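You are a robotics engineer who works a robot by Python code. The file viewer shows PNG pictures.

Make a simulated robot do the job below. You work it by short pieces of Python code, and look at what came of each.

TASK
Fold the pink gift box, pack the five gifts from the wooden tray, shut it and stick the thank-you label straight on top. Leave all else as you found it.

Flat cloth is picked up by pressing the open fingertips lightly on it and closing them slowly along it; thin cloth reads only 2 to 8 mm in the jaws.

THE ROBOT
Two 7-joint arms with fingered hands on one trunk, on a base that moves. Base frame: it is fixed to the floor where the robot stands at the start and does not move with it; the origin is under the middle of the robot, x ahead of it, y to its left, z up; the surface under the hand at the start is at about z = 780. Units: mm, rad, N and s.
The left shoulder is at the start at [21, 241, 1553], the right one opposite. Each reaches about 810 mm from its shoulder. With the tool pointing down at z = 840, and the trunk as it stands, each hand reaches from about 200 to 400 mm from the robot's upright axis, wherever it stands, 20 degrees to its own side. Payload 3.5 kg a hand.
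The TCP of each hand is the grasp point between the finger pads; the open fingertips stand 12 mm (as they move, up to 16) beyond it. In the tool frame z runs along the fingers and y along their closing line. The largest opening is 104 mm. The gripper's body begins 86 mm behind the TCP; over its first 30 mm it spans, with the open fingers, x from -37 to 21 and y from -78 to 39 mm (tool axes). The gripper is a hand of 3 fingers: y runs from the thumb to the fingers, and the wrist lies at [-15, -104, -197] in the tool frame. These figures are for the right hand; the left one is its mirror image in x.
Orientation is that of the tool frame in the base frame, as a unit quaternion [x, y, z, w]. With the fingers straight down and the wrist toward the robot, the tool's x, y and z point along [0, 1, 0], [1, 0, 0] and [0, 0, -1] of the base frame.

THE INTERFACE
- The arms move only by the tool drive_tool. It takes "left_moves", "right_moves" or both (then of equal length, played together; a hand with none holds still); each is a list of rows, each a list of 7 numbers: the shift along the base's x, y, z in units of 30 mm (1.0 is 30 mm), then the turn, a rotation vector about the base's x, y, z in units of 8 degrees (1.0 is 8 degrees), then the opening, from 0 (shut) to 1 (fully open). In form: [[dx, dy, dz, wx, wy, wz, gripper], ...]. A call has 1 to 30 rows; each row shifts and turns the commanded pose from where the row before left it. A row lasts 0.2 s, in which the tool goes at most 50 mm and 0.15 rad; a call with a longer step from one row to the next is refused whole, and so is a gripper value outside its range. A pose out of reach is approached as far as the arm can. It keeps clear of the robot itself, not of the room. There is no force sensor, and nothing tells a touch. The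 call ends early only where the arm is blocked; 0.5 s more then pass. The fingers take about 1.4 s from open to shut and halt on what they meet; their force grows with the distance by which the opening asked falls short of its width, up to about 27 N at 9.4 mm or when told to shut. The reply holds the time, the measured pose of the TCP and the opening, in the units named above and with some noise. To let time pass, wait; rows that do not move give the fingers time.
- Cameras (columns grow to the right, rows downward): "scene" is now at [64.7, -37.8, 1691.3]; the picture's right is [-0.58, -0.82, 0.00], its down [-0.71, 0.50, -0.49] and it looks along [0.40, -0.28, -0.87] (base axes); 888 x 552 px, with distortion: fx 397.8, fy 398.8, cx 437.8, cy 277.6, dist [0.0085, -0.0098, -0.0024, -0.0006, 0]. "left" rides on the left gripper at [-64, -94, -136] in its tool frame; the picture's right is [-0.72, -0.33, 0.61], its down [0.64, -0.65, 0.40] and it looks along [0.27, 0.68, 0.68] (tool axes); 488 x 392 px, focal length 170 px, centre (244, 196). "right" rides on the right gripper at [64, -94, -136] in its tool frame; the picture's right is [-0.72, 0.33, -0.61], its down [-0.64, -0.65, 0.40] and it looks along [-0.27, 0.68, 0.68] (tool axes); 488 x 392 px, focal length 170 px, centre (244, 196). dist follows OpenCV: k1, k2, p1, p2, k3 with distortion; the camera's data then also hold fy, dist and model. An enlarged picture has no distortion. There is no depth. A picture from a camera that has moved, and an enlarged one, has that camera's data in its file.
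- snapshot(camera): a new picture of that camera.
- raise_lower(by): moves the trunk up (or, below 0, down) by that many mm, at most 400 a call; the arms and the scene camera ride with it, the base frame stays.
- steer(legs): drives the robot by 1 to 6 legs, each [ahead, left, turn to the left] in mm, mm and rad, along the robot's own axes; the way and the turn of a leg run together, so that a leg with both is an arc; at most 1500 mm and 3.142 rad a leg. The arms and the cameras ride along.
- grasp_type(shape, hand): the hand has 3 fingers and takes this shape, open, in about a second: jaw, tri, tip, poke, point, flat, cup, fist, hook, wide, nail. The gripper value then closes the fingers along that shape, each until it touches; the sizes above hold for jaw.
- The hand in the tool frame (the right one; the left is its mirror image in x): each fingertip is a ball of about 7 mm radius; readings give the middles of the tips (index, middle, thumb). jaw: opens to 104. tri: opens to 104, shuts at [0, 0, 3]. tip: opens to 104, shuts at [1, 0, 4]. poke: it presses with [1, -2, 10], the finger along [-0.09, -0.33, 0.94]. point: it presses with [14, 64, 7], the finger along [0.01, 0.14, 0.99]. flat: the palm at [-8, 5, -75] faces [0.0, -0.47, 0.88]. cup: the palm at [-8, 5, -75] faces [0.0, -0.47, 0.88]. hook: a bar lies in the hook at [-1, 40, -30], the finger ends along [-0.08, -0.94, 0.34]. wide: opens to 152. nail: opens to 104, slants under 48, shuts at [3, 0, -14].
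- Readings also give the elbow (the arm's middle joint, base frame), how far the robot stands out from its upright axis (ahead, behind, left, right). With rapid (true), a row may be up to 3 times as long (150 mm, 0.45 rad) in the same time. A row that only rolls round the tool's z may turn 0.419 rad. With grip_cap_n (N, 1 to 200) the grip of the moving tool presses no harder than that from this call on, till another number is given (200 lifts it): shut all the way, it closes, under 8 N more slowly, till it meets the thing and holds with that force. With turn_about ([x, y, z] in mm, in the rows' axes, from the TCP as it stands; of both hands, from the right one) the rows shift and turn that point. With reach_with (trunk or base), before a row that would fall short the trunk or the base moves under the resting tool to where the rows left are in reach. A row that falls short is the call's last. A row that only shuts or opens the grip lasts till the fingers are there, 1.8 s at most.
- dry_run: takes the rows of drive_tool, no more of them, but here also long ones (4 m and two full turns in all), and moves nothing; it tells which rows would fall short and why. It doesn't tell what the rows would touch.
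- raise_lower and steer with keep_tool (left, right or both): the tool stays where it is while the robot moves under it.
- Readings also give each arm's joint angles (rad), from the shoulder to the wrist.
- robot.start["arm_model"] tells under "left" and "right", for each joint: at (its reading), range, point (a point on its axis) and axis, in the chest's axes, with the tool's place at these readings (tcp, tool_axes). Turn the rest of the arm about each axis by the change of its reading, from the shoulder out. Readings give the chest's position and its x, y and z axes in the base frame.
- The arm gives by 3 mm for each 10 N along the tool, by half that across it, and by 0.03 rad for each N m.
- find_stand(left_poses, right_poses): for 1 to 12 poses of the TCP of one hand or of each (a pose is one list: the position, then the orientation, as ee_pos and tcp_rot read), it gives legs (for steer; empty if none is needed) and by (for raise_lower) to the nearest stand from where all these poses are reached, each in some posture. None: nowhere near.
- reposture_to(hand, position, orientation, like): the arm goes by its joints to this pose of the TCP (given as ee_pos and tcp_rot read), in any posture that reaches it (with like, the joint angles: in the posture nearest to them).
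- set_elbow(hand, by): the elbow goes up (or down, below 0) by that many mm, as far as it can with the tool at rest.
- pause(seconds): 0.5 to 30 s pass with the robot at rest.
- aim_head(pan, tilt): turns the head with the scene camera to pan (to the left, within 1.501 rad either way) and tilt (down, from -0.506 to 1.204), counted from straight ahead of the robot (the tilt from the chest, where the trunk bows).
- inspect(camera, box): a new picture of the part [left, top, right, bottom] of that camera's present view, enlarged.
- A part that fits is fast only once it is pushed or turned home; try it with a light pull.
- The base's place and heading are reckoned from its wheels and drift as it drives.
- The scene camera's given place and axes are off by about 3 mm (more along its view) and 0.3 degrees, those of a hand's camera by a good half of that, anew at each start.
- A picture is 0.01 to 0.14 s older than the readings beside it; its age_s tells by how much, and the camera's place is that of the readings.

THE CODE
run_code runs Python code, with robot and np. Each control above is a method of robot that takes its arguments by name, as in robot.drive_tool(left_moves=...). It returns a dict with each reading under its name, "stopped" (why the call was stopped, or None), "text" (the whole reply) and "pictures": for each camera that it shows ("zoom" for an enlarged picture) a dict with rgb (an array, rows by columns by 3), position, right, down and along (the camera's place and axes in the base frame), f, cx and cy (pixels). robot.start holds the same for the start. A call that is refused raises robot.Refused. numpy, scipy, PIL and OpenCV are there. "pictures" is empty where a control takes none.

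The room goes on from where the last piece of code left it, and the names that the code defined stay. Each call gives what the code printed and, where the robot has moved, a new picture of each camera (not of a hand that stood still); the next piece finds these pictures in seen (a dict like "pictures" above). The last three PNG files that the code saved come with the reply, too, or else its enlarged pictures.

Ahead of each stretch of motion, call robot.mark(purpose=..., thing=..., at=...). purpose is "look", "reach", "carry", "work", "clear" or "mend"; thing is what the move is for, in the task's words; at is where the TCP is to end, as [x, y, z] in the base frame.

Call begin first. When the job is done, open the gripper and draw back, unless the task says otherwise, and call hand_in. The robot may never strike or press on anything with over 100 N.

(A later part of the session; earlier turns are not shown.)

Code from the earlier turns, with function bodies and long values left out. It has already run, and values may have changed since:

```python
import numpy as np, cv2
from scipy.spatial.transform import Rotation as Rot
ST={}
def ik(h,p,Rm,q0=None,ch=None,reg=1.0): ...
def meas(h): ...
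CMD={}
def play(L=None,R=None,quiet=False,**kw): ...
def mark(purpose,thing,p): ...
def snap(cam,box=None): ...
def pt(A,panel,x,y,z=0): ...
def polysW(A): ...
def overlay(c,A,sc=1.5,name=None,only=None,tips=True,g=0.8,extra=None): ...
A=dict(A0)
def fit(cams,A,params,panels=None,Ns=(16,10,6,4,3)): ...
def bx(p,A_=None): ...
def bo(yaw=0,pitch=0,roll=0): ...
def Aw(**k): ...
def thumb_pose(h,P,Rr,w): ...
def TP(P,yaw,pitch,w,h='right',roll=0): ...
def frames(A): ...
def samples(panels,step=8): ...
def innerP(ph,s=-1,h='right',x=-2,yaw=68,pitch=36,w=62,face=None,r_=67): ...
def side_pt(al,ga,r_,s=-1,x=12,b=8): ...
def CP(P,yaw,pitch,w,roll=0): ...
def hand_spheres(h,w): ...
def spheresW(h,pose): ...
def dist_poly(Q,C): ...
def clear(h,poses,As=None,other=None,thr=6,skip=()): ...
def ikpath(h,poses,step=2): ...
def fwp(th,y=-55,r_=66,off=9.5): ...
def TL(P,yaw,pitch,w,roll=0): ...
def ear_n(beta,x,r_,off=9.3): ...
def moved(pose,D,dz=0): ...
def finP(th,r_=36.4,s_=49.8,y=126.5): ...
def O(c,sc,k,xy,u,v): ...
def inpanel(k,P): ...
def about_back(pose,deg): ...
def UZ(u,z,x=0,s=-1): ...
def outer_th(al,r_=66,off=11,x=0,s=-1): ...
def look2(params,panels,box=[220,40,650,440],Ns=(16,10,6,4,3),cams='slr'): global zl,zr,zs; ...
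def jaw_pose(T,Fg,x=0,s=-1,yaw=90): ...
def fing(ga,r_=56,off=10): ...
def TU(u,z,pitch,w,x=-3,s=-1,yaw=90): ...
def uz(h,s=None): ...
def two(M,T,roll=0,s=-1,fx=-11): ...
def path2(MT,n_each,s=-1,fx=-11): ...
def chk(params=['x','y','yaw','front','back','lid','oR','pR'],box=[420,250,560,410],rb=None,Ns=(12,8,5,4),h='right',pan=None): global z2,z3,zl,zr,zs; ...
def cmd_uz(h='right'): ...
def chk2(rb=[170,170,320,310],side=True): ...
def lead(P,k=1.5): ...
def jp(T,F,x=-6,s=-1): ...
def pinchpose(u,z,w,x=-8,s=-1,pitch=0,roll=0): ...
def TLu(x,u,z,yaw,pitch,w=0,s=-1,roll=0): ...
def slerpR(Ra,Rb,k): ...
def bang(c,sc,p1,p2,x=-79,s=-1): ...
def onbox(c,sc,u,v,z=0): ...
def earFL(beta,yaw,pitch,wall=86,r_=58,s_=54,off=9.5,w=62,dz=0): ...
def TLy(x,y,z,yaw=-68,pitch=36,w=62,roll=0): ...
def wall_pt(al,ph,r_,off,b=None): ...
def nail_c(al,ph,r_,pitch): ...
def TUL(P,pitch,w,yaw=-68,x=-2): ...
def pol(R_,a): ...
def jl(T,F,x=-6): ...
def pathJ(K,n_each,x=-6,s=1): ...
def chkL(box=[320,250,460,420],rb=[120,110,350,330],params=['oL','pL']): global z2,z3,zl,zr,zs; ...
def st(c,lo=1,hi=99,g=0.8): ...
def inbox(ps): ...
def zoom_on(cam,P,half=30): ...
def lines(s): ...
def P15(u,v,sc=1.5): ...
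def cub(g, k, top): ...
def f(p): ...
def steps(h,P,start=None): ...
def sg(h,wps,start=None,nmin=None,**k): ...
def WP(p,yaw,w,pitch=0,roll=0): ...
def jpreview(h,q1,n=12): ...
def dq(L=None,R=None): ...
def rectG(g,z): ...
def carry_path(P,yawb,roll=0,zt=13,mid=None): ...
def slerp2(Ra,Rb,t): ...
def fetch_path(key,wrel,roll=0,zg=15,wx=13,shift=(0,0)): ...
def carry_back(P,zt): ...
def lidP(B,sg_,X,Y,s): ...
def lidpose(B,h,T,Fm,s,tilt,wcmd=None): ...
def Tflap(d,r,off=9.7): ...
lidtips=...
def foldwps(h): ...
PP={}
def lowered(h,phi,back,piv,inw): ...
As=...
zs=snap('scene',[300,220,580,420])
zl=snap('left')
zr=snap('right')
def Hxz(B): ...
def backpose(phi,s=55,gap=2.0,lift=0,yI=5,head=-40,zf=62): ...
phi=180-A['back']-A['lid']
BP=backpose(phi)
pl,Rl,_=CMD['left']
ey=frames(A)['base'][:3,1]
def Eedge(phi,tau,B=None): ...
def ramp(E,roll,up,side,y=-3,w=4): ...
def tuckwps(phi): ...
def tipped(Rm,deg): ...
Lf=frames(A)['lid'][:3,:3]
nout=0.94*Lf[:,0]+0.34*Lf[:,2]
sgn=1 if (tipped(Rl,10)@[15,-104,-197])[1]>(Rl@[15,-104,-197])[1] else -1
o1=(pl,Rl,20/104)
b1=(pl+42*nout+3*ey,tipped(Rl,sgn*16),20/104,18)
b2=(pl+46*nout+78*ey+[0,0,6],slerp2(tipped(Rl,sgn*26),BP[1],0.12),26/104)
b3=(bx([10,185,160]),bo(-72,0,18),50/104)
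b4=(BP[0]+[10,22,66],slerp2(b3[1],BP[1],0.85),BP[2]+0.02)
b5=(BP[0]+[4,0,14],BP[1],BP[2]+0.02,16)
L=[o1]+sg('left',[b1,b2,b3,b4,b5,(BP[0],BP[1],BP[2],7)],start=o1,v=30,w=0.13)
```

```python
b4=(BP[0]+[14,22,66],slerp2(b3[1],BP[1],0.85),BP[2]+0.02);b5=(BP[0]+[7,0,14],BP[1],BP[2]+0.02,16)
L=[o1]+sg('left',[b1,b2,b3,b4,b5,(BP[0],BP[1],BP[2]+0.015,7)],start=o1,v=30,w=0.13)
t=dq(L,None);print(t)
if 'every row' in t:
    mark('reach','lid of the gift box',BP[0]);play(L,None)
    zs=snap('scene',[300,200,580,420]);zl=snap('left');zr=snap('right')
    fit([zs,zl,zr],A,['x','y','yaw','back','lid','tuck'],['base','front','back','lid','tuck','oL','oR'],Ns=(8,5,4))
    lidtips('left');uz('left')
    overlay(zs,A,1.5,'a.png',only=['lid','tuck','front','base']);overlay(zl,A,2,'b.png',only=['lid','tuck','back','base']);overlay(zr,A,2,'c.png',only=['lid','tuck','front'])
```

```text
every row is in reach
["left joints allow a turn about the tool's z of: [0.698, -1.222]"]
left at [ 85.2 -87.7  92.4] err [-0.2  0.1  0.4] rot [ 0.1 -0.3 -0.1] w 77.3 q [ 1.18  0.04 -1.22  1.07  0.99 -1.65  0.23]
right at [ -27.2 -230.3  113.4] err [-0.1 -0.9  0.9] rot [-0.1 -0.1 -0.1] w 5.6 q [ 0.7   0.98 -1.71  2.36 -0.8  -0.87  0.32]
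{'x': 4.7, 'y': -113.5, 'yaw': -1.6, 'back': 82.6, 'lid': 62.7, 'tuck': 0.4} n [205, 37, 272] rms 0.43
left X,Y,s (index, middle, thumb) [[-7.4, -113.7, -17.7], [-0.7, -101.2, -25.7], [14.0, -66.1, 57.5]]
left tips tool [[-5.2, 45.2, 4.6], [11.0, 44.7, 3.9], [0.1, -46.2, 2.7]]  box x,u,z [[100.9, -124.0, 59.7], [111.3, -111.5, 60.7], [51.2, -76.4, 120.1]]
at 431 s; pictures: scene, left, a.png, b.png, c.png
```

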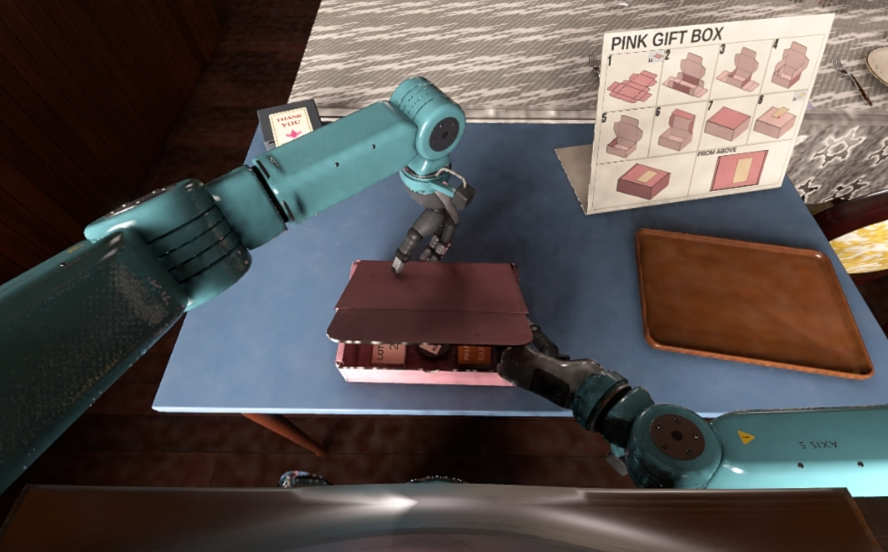

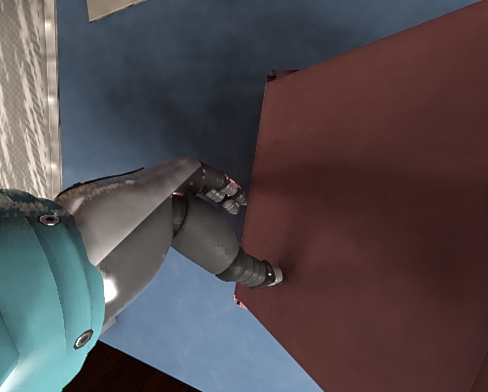

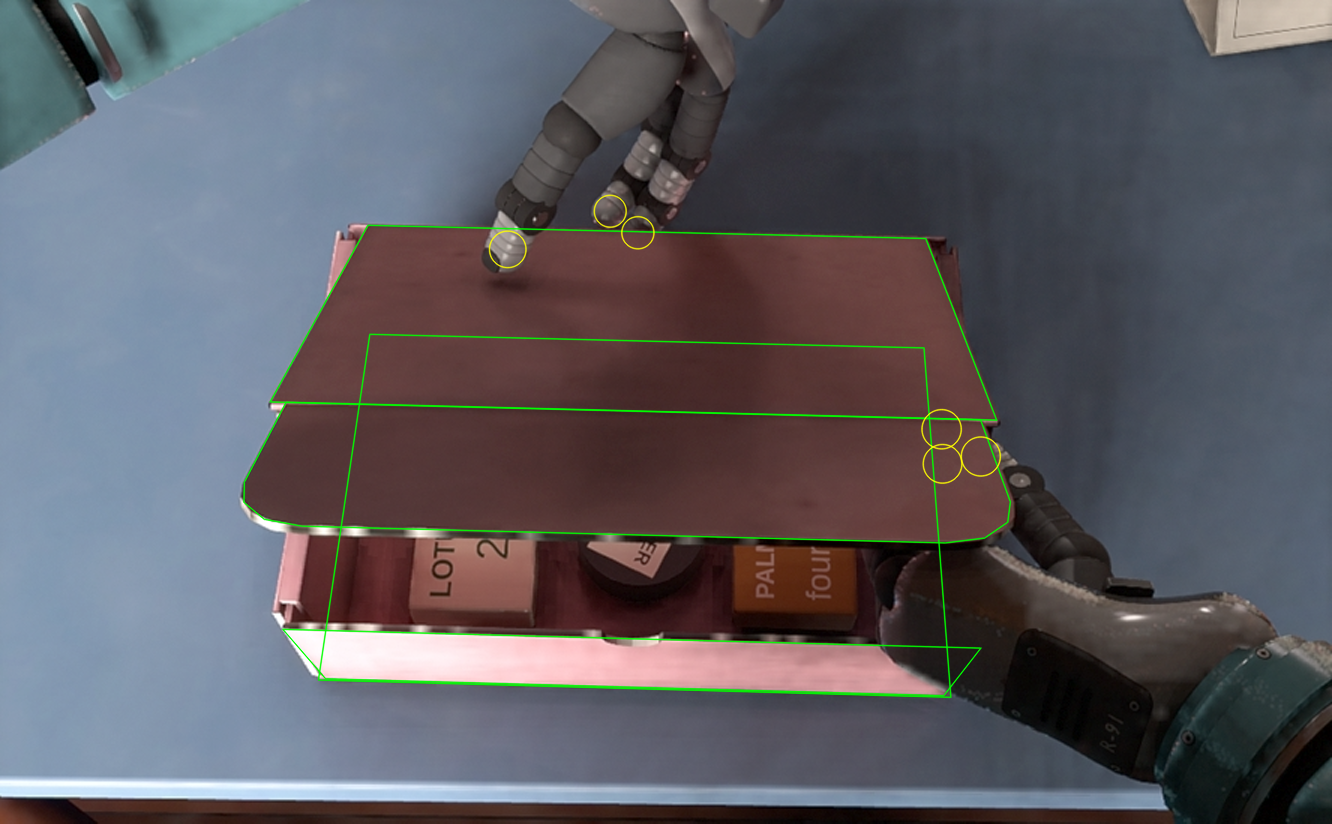

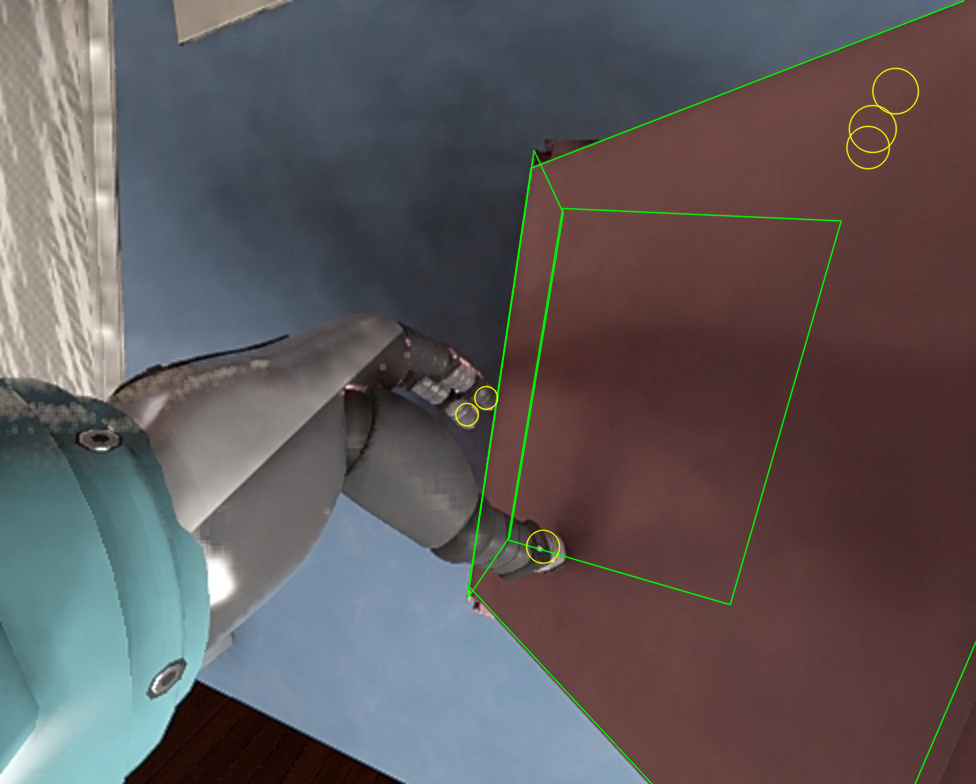

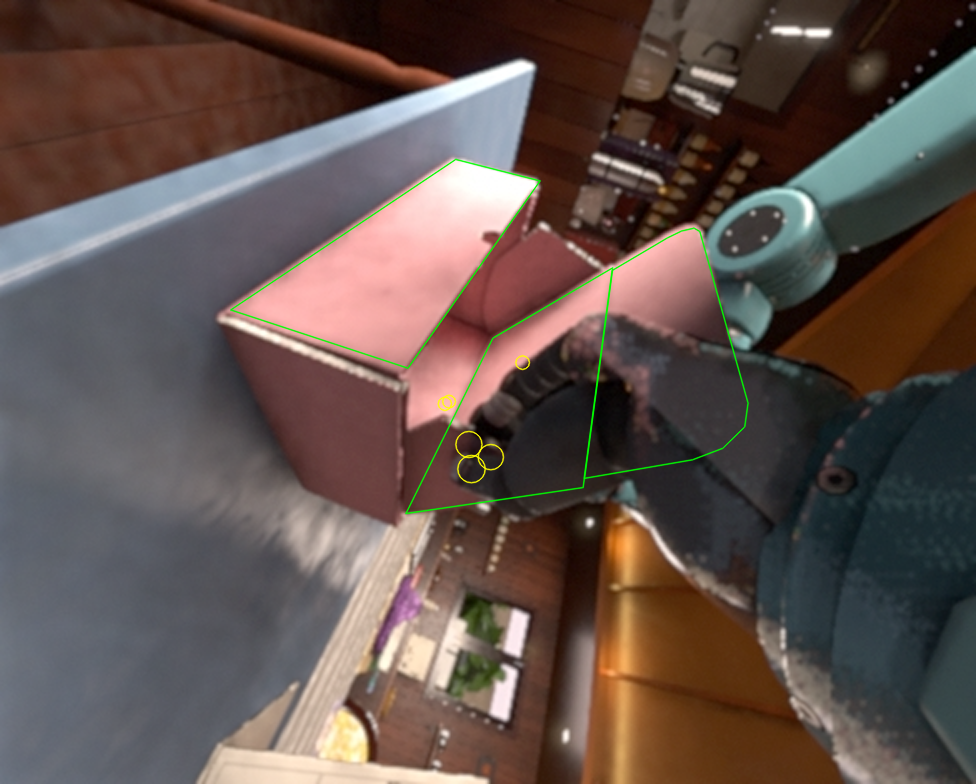

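```python
phi=180-A['back']-A['lid'];pr,Rr,_=CMD['right'];ey=frames(A)['base'][:3,1];Lf=frames(A)['lid'][:3,:3];nout=0.94*Lf[:,0]+0.34*Lf[:,2]
PT=ramp(Eedge(phi,0),38,20,22+24)
o1=(pr,Rr,20/104);b1=(pr+42*nout-3*ey,tipped(Rr,-16),20/104,18);b2=(pr+46*nout-78*ey+[0,0,6],slerp2(tipped(Rr,-26),PT[1],0.12),14/104)
b3=(bx([-105,-195,195]),bo(90,14,-8),6/104);b4=(bx([-132,-120,238]),bo(90,4,24),4/104)
R=[o1]+sg('right',[b1,b2,b3,b4,PT],start=o1,v=32,w=0.135)
clear('right',R[1:],As=Aw(lid=A['lid']-2.5),thr=12,skip=('dR',));ikpath('right',R);t=dq(None,R);print(len(R),t,inbox(PT))
def armgap(Lp,Rp):
    out=[]
    for h,ps in (('left',Lp),('right',Rp)):
        q,e,pts=ik(h,ps[0],ps[1],q0=None if h=='left' else [1.3,0.3,-1.7,1.6,1.8,-1,-0.6]);n,C,r_=spheresW(h,ps)
        fa=np.linspace(pts[3],pts[5],8);out.append((np.r_[C,fa],np.r_[r_,[48]*8]))
    (C1,r1),(C2,r2)=out;return (np.linalg.norm(C1[:,None]-C2[None],axis=2)-r1[:,None]-r2[None]).min().round(1)
print([armgap(CMD['left'],p) for p in [PT]+[x[0] for x in tuckwps(phi)]])
```

```text
clear right 19 {}
ik right max err 2.4 q end [ 1.84  0.51 -2.05  2.05 -0.64  0.66  2.68] elbow [ -53. -486.  488.]
20 right hand would fall short: row 8, 9, 10, 11, 12, 13, 14, 15 (row 8: joint 5 at its end (1 is at the shoulder); short by 4.0 mm and 0.052 rad; another posture of the arm reaches the last pose; with reach_with  ([-143.9, -17.0, 227.0], [np.float64(90.0), np.float64(-0.0), np.float64(38.0)], 4.0)
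[np.float64(69.1), np.float64(47.5), np.float64(47.8), np.float64(47.2), np.float64(47.4), np.float64(54.0), np.float64(67.0), np.float64(79.0), np.float64(88.6)]
at 431 s; pictures: scene
```

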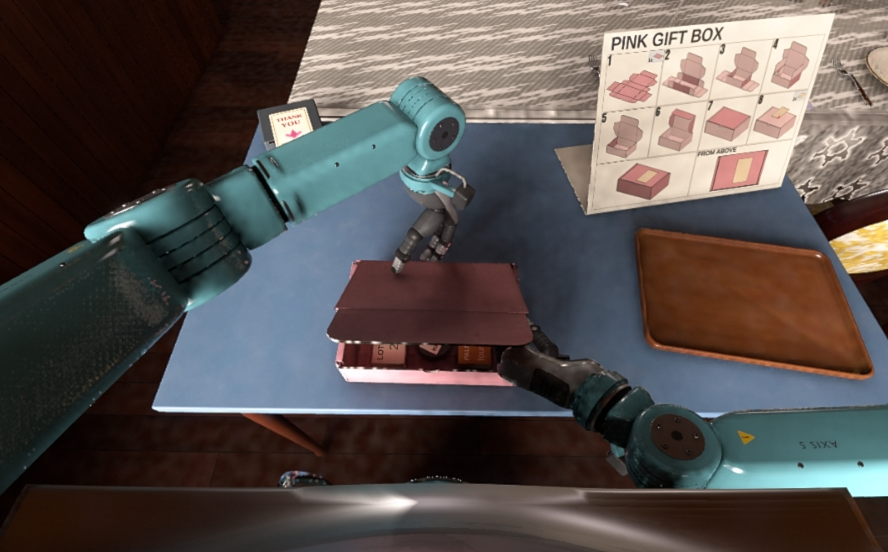

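```python
TW=[x[0] for x in tuckwps(phi)]
res_={}
for p2,p3,p4,yw in [(26,25,12,90),(30,32,18,90),(35,40,25,90),(26,25,12,75),(18,0,-5,90),(30,32,18,75),(35,40,25,70)]:
    b2=(pr+46*nout-78*ey+[0,0,6],slerp2(tipped(Rr,-p2),PT[1],0.12),14/104)
    b3=(bx([-100,-195,190]),bo(yw,p3,-10),6/104);b4=(bx([-130,-120,236]),bo(yw,p4,22),4/104)
    R=[o1]+sg('right',[b1,b2,b3,b4,PT],start=o1,v=32,w=0.135);R2=sg('right',TW,start=PT,v=25)
    res_[(p2,p3,p4,yw)]=R;print(p2,p3,p4,yw,len(R),dq(None,R)[:130],'|',dq(None,R+R2)[:110])
```

```text
26 25 12 90 19 right hand would fall short: row 8, 9, 10, 11, 12, 13, 14, 15, 16 (row 8: joint 3, 5, 7 at its end (1 is at the shoulder); short b | right hand would fall short: row 8, 9, 10, 11, 12, 13, 14, 15, 16 (row 8: joint 3, 5, 7 at its end (1 is at th
30 32 18 90 19 right hand would fall short: row 8, 9, 10, 11, 12, 13, 14, 15, 16 (row 8: joint 3, 5, 7 at its end (1 is at the shoulder); short b | right hand would fall short: row 8, 9, 10, 11, 12, 13, 14, 15, 16 (row 8: joint 3, 5, 7 at its end (1 is at th
35 40 25 90 21 right hand would fall short: row 9, 10, 11, 12, 13, 14, 15, 16, 17, 18, 19 (row 9: joint 5, 7 at its end (1 is at the shoulder); s | right hand would fall short: row 9, 10, 11, 12, 13, 14, 15, 16, 17, 18, 19, 20, 21, 22, 23, 24, 25, 26 (row 9:
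26 25 12 75 20 right hand would fall short: row 13, 14, 15, 17, 18, 19 (row 13: joint 4 at its end (1 is at the shoulder); short by 17.0 mm and 0 | right hand would fall short: row 13, 14, 15, 17, 18, 19, 25, 26, 27, 28, 29, 30 (row 13: joint 4 at its end (1
18 0 -5 90 19 right hand would fall short: row 8, 9, 10, 11, 12, 13, 14, 15 (row 8: joint 4 at its end (1 is at the shoulder); short by 5.0 mm a | right hand would fall short: row 8, 9, 10, 11, 12, 13, 14, 15 (row 8: joint 4 at its end (1 is at the shoulder
30 32 18 75 20 right hand would fall short: row 10, 15, 16, 17, 18, 19, 20 (row 10: joint 7 at its end (1 is at the shoulder); short by 13.0 mm a | right hand would fall short: row 10, 15, 16, 17, 18, 19, 20, 21, 26, 27, 28, 29, 30 (row 10: joint 7 at its en
35 40 25 70 22 right hand would fall short: row 16, 17, 18, 19, 20, 21, 22 (row 16: joint 2, 4, 7 at its end (1 is at the shoulder); short by 18. | right hand would fall short: row 15, 16, 17, 18, 19, 20, 21, 22, 23, 24, 25, 26, 27, 28, 29, 30 (row 15: joint
at 431 s; pictures: scene
```

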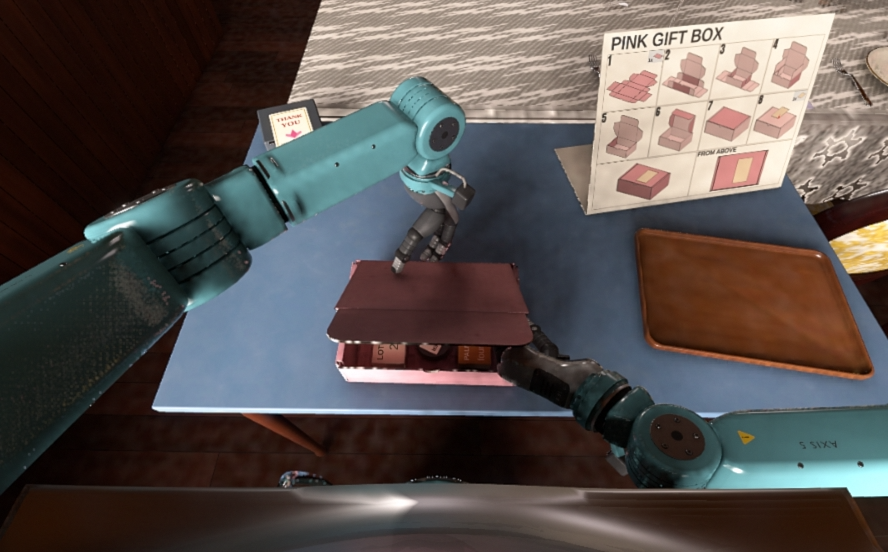

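```python
for p1,p2,x3,z3,r3,p3 in [(16,18,-50,165,-10,0),(16,18,-35,160,-10,-5),(12,12,-40,150,-15,-5),(16,22,-30,150,-5,0),(10,10,-30,140,-10,-10)]:
    b1=(pr+42*nout-3*ey,tipped(Rr,-p1),20/104,18);b2=(pr+40*nout-72*ey+[0,0,0],slerp2(tipped(Rr,-p2),bo(90,0,0),0.3),14/104)
    b3=(bx([x3,-195,z3]),bo(90,p3,r3),6/104);b4=(bx([-88,-135,236]),bo(90,0,27),4/104)
    R=[o1]+sg('right',[b1,b2,b3,b4,PT],start=o1,v=32,w=0.135);R2=sg('right',TW,start=PT,v=25)
    res_[(p1,p2,x3)]=R;print(p1,p2,x3,len(R),dq(None,R)[:130],'|',dq(None,R+R2)[:130]);clear('right',R[1:],As=Aw(lid=A['lid']-2.5),thr=12,skip=('dR',))
```

```text
16 18 -50 20 every row is in reach | every row is in reach
clear right 19 {'tuck': (3.4, 'tip', 15)}
16 18 -35 20 every row is in reach | every row is in reach
clear right 19 {'tuck': (3.8, 'tip', 15)}
12 12 -40 20 every row is in reach | every row is in reach
clear right 19 {'tuck': (3.7, 'tip', 15)}
16 22 -30 20 every row is in reach | every row is in reach
clear right 19 {'tuck': (3.8, 'tip', 15)}
10 10 -30 20 every row is in reach | every row is in reach
clear right 19 {'tuck': (4.0, 'tip', 15)}
at 431 s; pictures: scene
```

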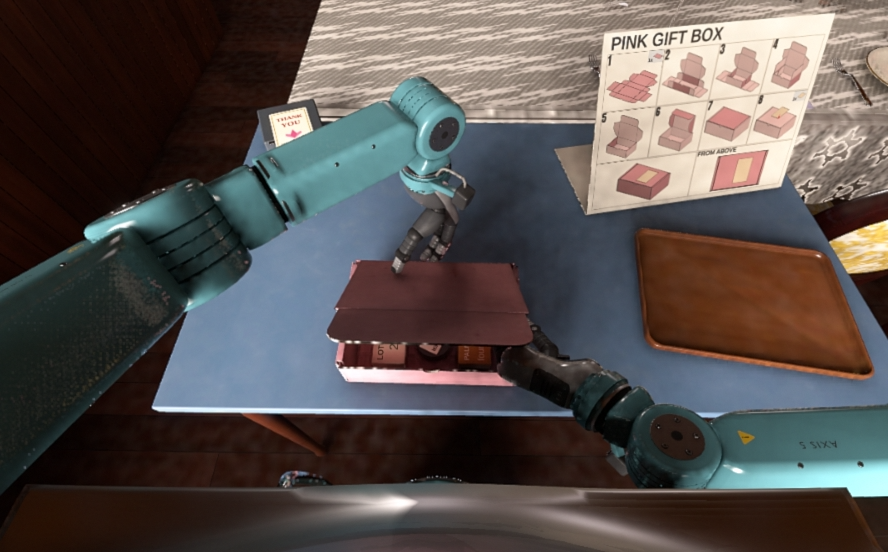

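```python
b1=(pr+42*nout-3*ey,tipped(Rr,-15),20/104,18);b2=(pr+40*nout-72*ey,slerp2(tipped(Rr,-17),bo(90,0,0),0.3),14/104)
b3=(bx([-42,-195,165]),bo(90,-3,-10),6/104);b4=(bx([-100,-140,246]),bo(90,0,27),4/104)
R=[o1]+sg('right',[b1,b2,b3,b4,PT],start=o1,v=32,w=0.135);R2=sg('right',TW,start=PT,v=25)
clear('right',R[1:],As=Aw(lid=A['lid']-2.5),thr=14,skip=('dR',));t=dq(None,R+R2);print(t)
for i in range(7):
    n,C,r_=spheresW('right',R[i]);d=dist_poly(polysW(A)['dR'],C)-r_-1.5;print(i,n[d.argmin()],d.min().round(1),end='; ')
if 'every row' in t:
    mark('reach','tuck flap of the gift box',PT[0]);play(None,R)
    zs=snap('scene',[300,200,580,420]);zl=snap('left');zr=snap('right')
    fit([zs,zl,zr],A,['x','y','yaw','lid'],['base','front','back','lid','tuck','oL','oR'],Ns=(12,8,5,4))
    lidtips('left');lidtips('right')
    overlay(zs,A,1.5,'a.png',only=['lid','tuck','front','base']);overlay(zl,A,2,'b.png',only=['lid','tuck','back']);overlay(zr,A,2,'c.png',only=['lid','tuck','front'])
```

```text
clear right 19 {}
every row is in reach
0 tip 6.4; 1 tip 5.6; 2 tip 13.3; 3 tip 9.7; 4 tip 29.2; 5 dip 49.3; 6 dip 49.2; ["right joints allow a turn about the tool's z of: [2.967, -0.873]"]
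left at [ 83.6 -89.3  93.2] err [-1.8 -1.5  1.2] rot [ 0.1 -0.2 -0. ] w 79.2 q [ 1.18  0.03 -1.22  1.05  0.99 -1.64  0.21]
right at [-139.5 -126.6  229.3] err [ 0.2 -0.2  2.3] rot [ 0.1  0.  -0.1] w 3.5 q [ 1.77  0.54 -1.97  2.05  2.4  -0.7  -0.39]
{'x': 3.7, 'y': -113.0, 'yaw': -1.2, 'lid': 56.3} n [158, 29, 92] rms 0.5
left X,Y,s (index, middle, thumb) [[-5.2, -116.5, -17.5], [2.3, -104.2, -24.8], [8.8, -67.1, 59.2]]
right X,Y,s (index, middle, thumb) [[-42.1, -110.0, 282.3], [-41.4, -110.1, 265.2], [-40.3, -90.7, 277.0]]
at 437 s; pictures: scene, right, a.png, b.png, c.png
```

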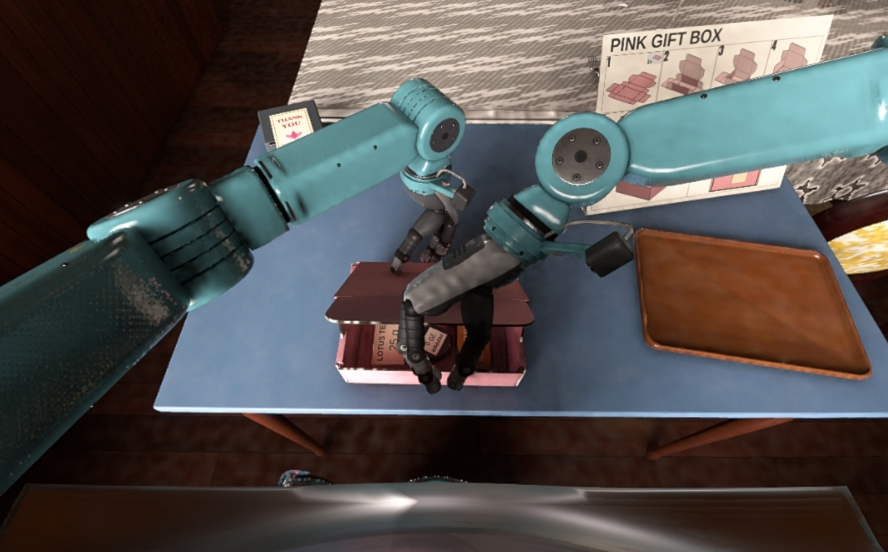

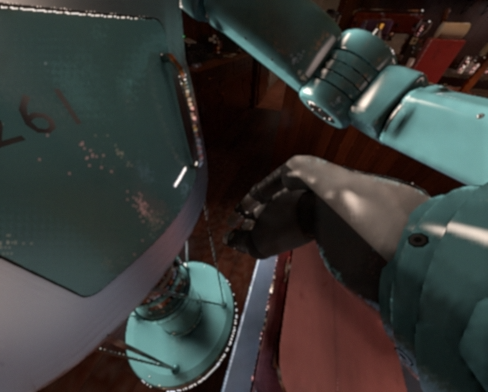

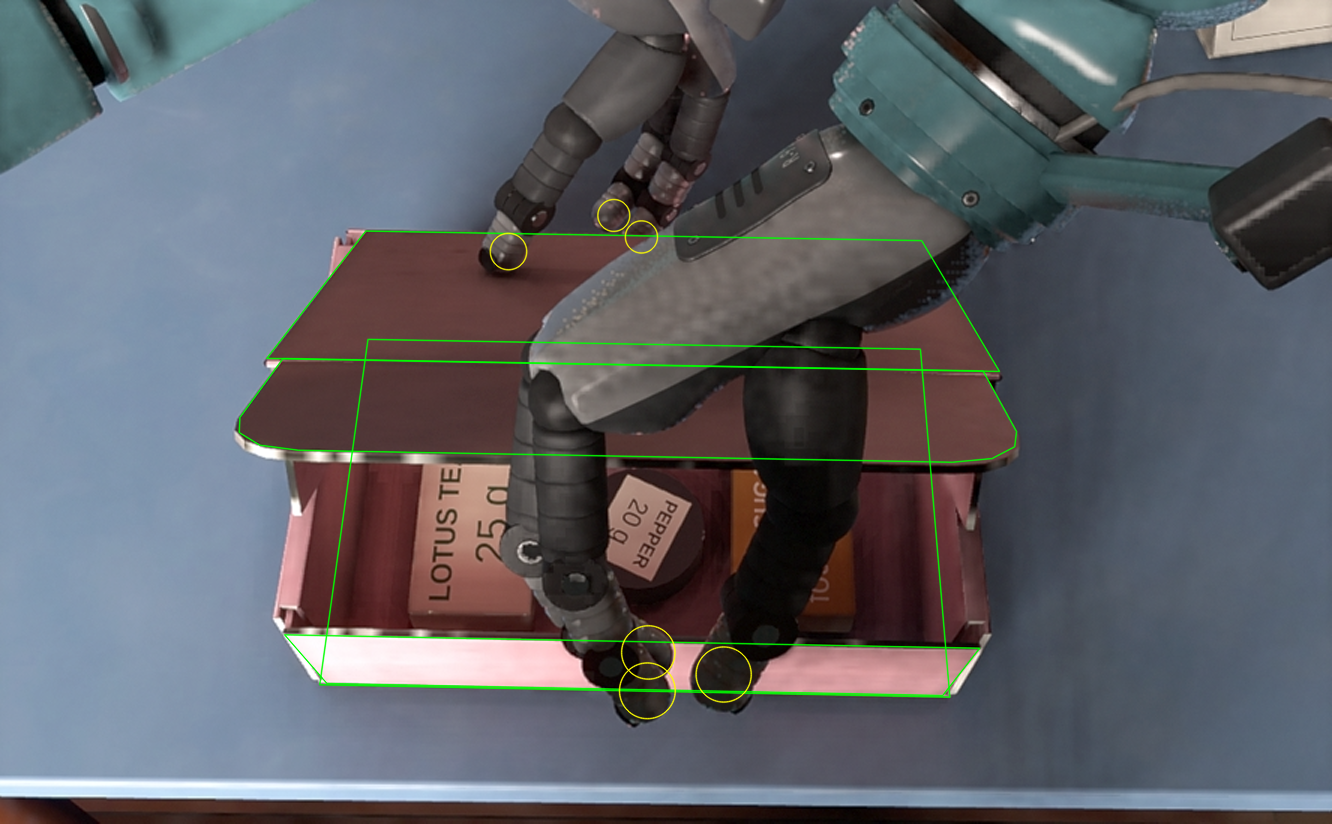

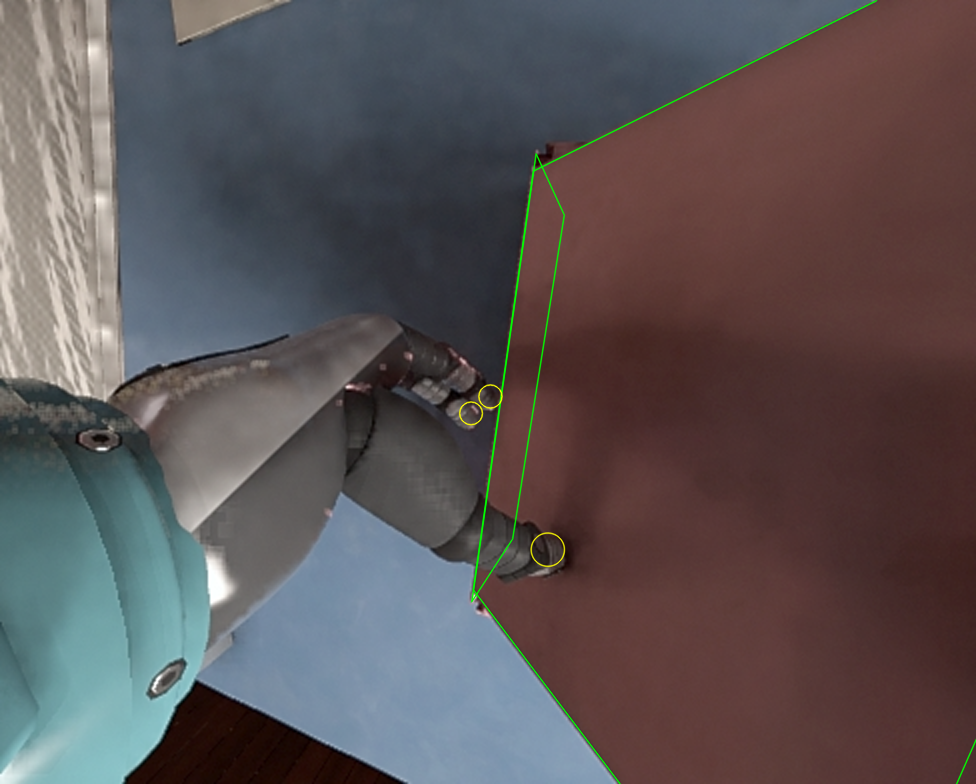

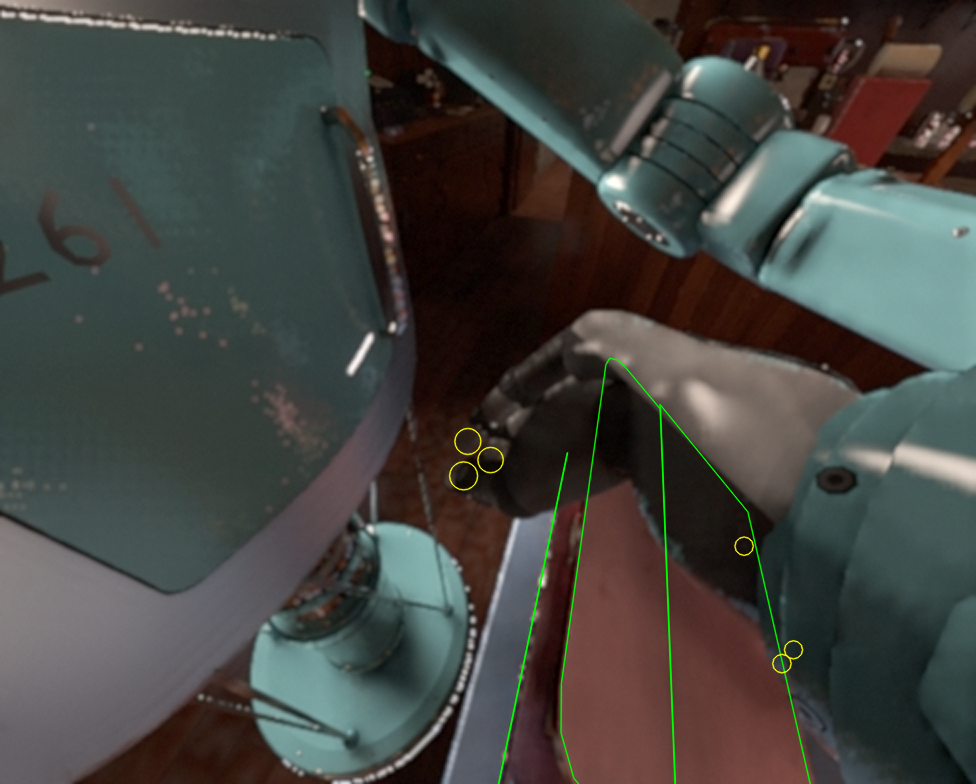

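```python
A.update(lid=180-A['back']-40.4,tuck=0.5)
steps_=[(40.4,-5,38,24,22),(40.4,12,38,24,21),(40,28,38,24,20),(39.3,44,35,22,19.5),(38.3,58,28,19,19),(37.2,72,18,14,18.5),(36,85,8,9,18),(34.8,98,-2,4,17.5)]
TW=[ramp(Eedge(f,t),ro,up,sd) for f,t,ro,up,sd in steps_]
TW=[(p+[0,0,-1.5],Rm,g) for p,Rm,g in TW]
R=sg('right',[TW[0]],v=10)+sg('right',TW[1:],start=TW[0],v=11)
R+=[R[-1]]
LB=CMD['left'];n=len(R);tt=np.clip((np.arange(n)-6)/(n-8),0,1)
L=[(LB[0]+[-1.0*t,0,-6.5*t],LB[1],LB[2]) for t in tt]
for (f,t_,*_),p in zip(steps_,TW): clear('right',[p],As=Aw(tuck=max(t_,0),lid=180-A['back']-f),thr=8)
t=dq(L,R);print(n,t)
if 'every row' in t:
    mark('work','tuck flap of the gift box',TW[-1][0]);play(L,R)
    A.update(lid=180-A['back']-34.8,tuck=97)
    zs=snap('scene',[300,200,580,420]);zl=snap('left');zr=snap('right')
    fit([zs,zl,zr],A,['x','y','yaw','lid','tuck'],['base','front','back','lid','tuck','oL','oR'],Ns=(12,8,5,4))
    lidtips('left');uz('right')
    overlay(zs,A,1.5,'a.png',only=['lid','tuck','front']);overlay(zl,A,2,'b.png',only=['lid','tuck','back']);overlay(zr,A,2,'c.png',only=['lid','tuck','front'])
```

```text
clear right 1 {'tuck': (-0.8, 'dip', 0)}
clear right 1 {'tuck': (-1.1, 'mp', 0)}
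clear right 1 {'tuck': (-1.3, 'mp', 0)}
clear right 1 {'tuck': (-0.2, 'mp', 0)}
clear right 1 {'tuck': (0.0, 'dip', 0)}
clear right 1 {'tuck': (-0.1, 'dip', 0)}
clear right 1 {'tuck': (1.7, 'dip', 0)}
clear right 1 {'tuck': (0.6, 'tip', 0)}
19 every row is in reach
["left joints allow a turn about the tool's z of: [0.698, -1.222]", "right joints allow a turn about the tool's z of: [0.349, -3.665]"]
left at [ 88.5 -89.6  91.5] err [ 4.1 -1.8  6. ] rot [0.9 0.1 0.5] w 81.3 q [ 1.19  0.   -1.22  1.    0.99 -1.65  0.21]
right at [ -94.9 -129.1  103.2] err [-6. -1. -0.] rot [-0.1  0.6  0.9] w 4.1 q [ 1.12  0.61 -1.59  2.21  0.96 -0.92  0.03]
{'x': 16.9, 'y': -113.2, 'yaw': -3.0, 'lid': 61.1, 'tuck': 69.0} n [183, 37, 81] rms 0.66
left X,Y,s (index, middle, thumb) [[-12.6, -114.2, -14.7], [-5.4, -100.4, -17.8], [8.1, -63.6, 71.5]]
right tips tool [[5.8, 8.7, 4.0], [-10.8, 10.0, 3.9], [0.3, -10.5, 2.3]]  box x,u,z [[-116.9, -114.8, 99.0], [-100.4, -116.8, 99.5], [-110.5, -95.8, 100.9]]
at 442 s; pictures: scene, right, left, a.png, b.png, c.png
```

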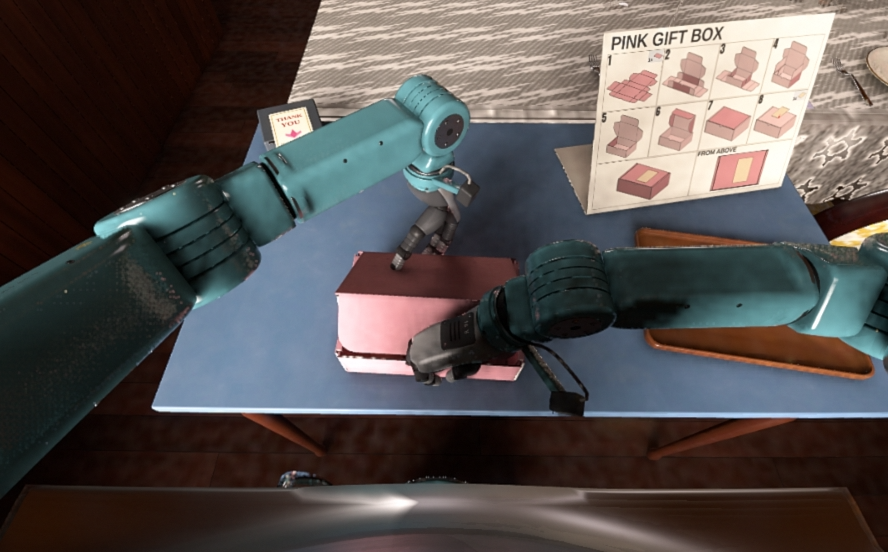

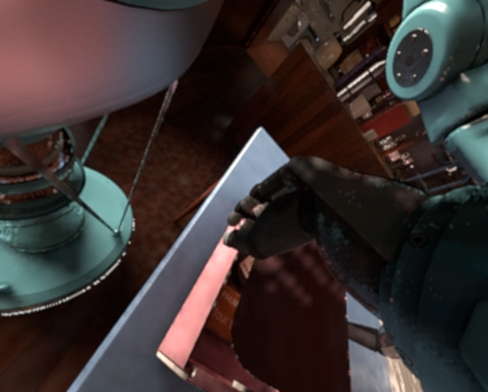

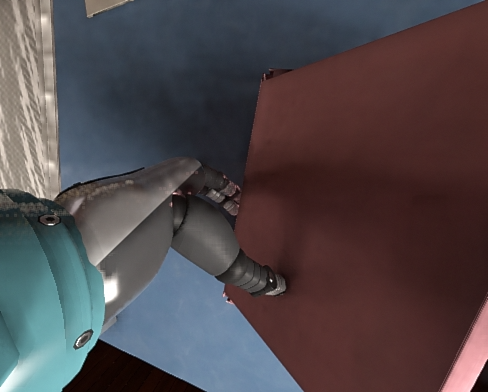

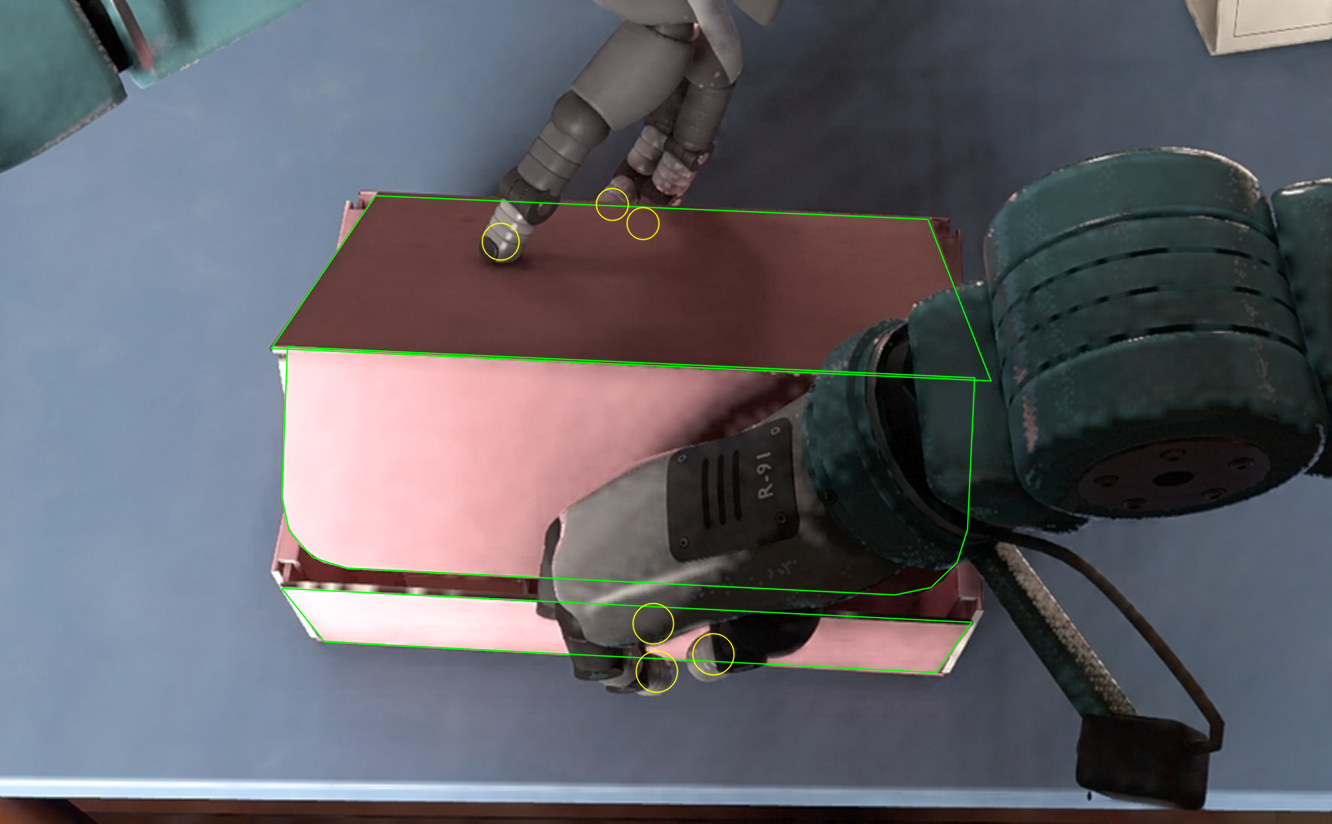

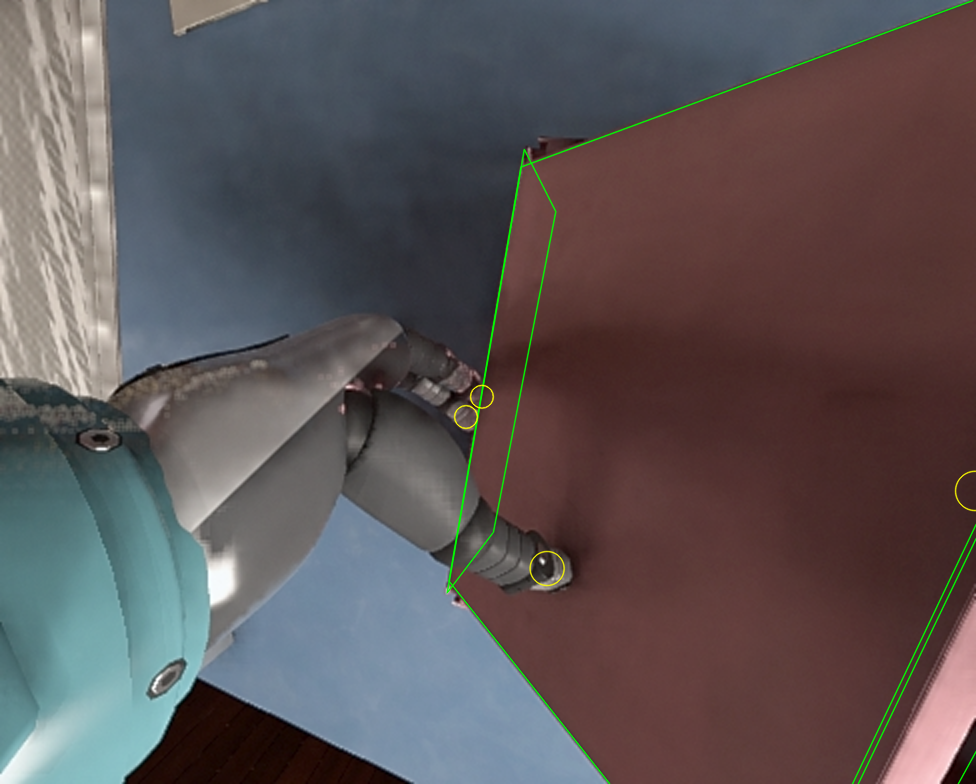

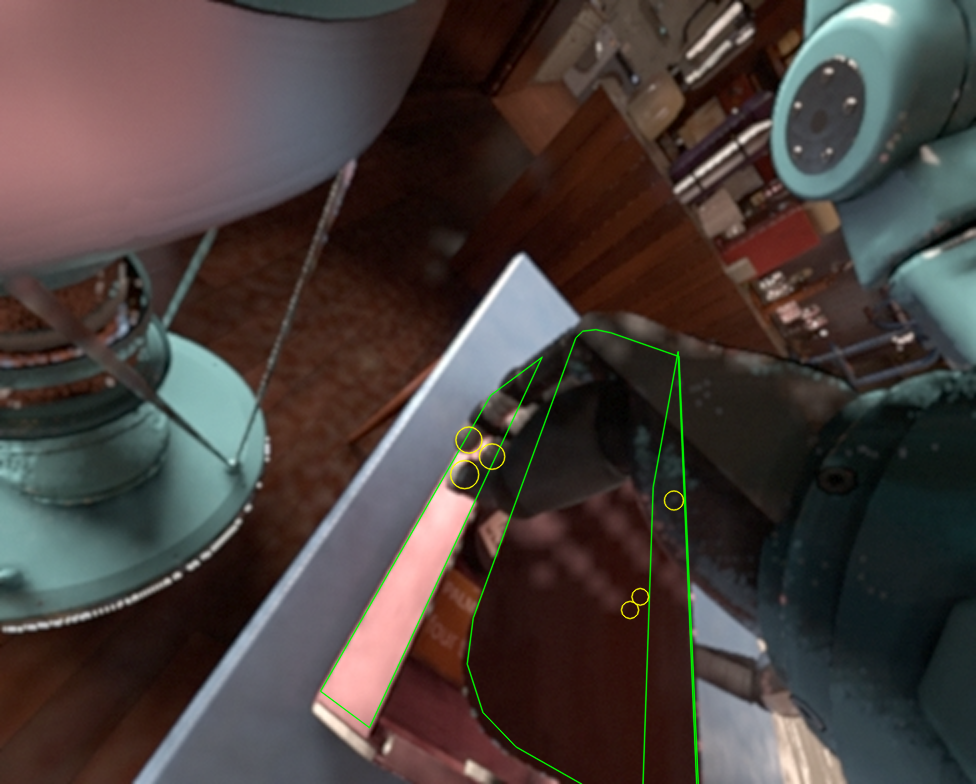

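```python
z1=snap('right',[200,150,340,300]);z2=snap('scene',[385,315,505,400]);z3=snap('left',[160,150,320,320])
p,Rm=meas('right');
for y in (-60,-40,-20,0,20,40):
    e=pt(A,'tuck',390.5,y,-2.7);print(y,'edge in tool',(Rm.T@(e-p)).round(1),'W',e.round(1))
print(ST['left_fingertips']);uz('left')
overlay(z1,A,2,'a.png',only=['tuck','front'],g=0.45);overlay(z2,A,1.5,'b.png',only=['tuck','front'],g=0.6);overlay(z3,A,2,'c.png',only=['lid','back'],g=0.6)
```

```text
-60 edge in tool [-10.6 -38.9 -30. ] W [ -85.2 -168.   133.6]
-40 edge in tool [-11.5 -18.9 -30.1] W [ -84.2 -148.   133.6]
-20 edge in tool [-12.5   1.1 -30.1] W [ -83.2 -128.1  133.6]
0 edge in tool [-13.4  21.  -30.1] W [ -82.1 -108.1  133.6]
20 edge in tool [-14.3  41.  -30.1] W [-81.1 -88.1 133.6]
40 edge in tool [-15.3  61.  -30.1] W [-80.1 -68.1 133.6]
[[-4.1, 48.2, 3.7], [11.0, 43.4, 2.9], [1.6, -53.7, 2.5]]
left tips tool [[-4.1, 48.2, 3.7], [11.0, 43.4, 2.9], [1.6, -53.7, 2.5]]  box x,u,z [[94.9, -124.5, 57.1], [101.7, -110.7, 61.0], [37.7, -73.9, 124.8]]
at 442 s; pictures: a.png, b.png, c.png
```

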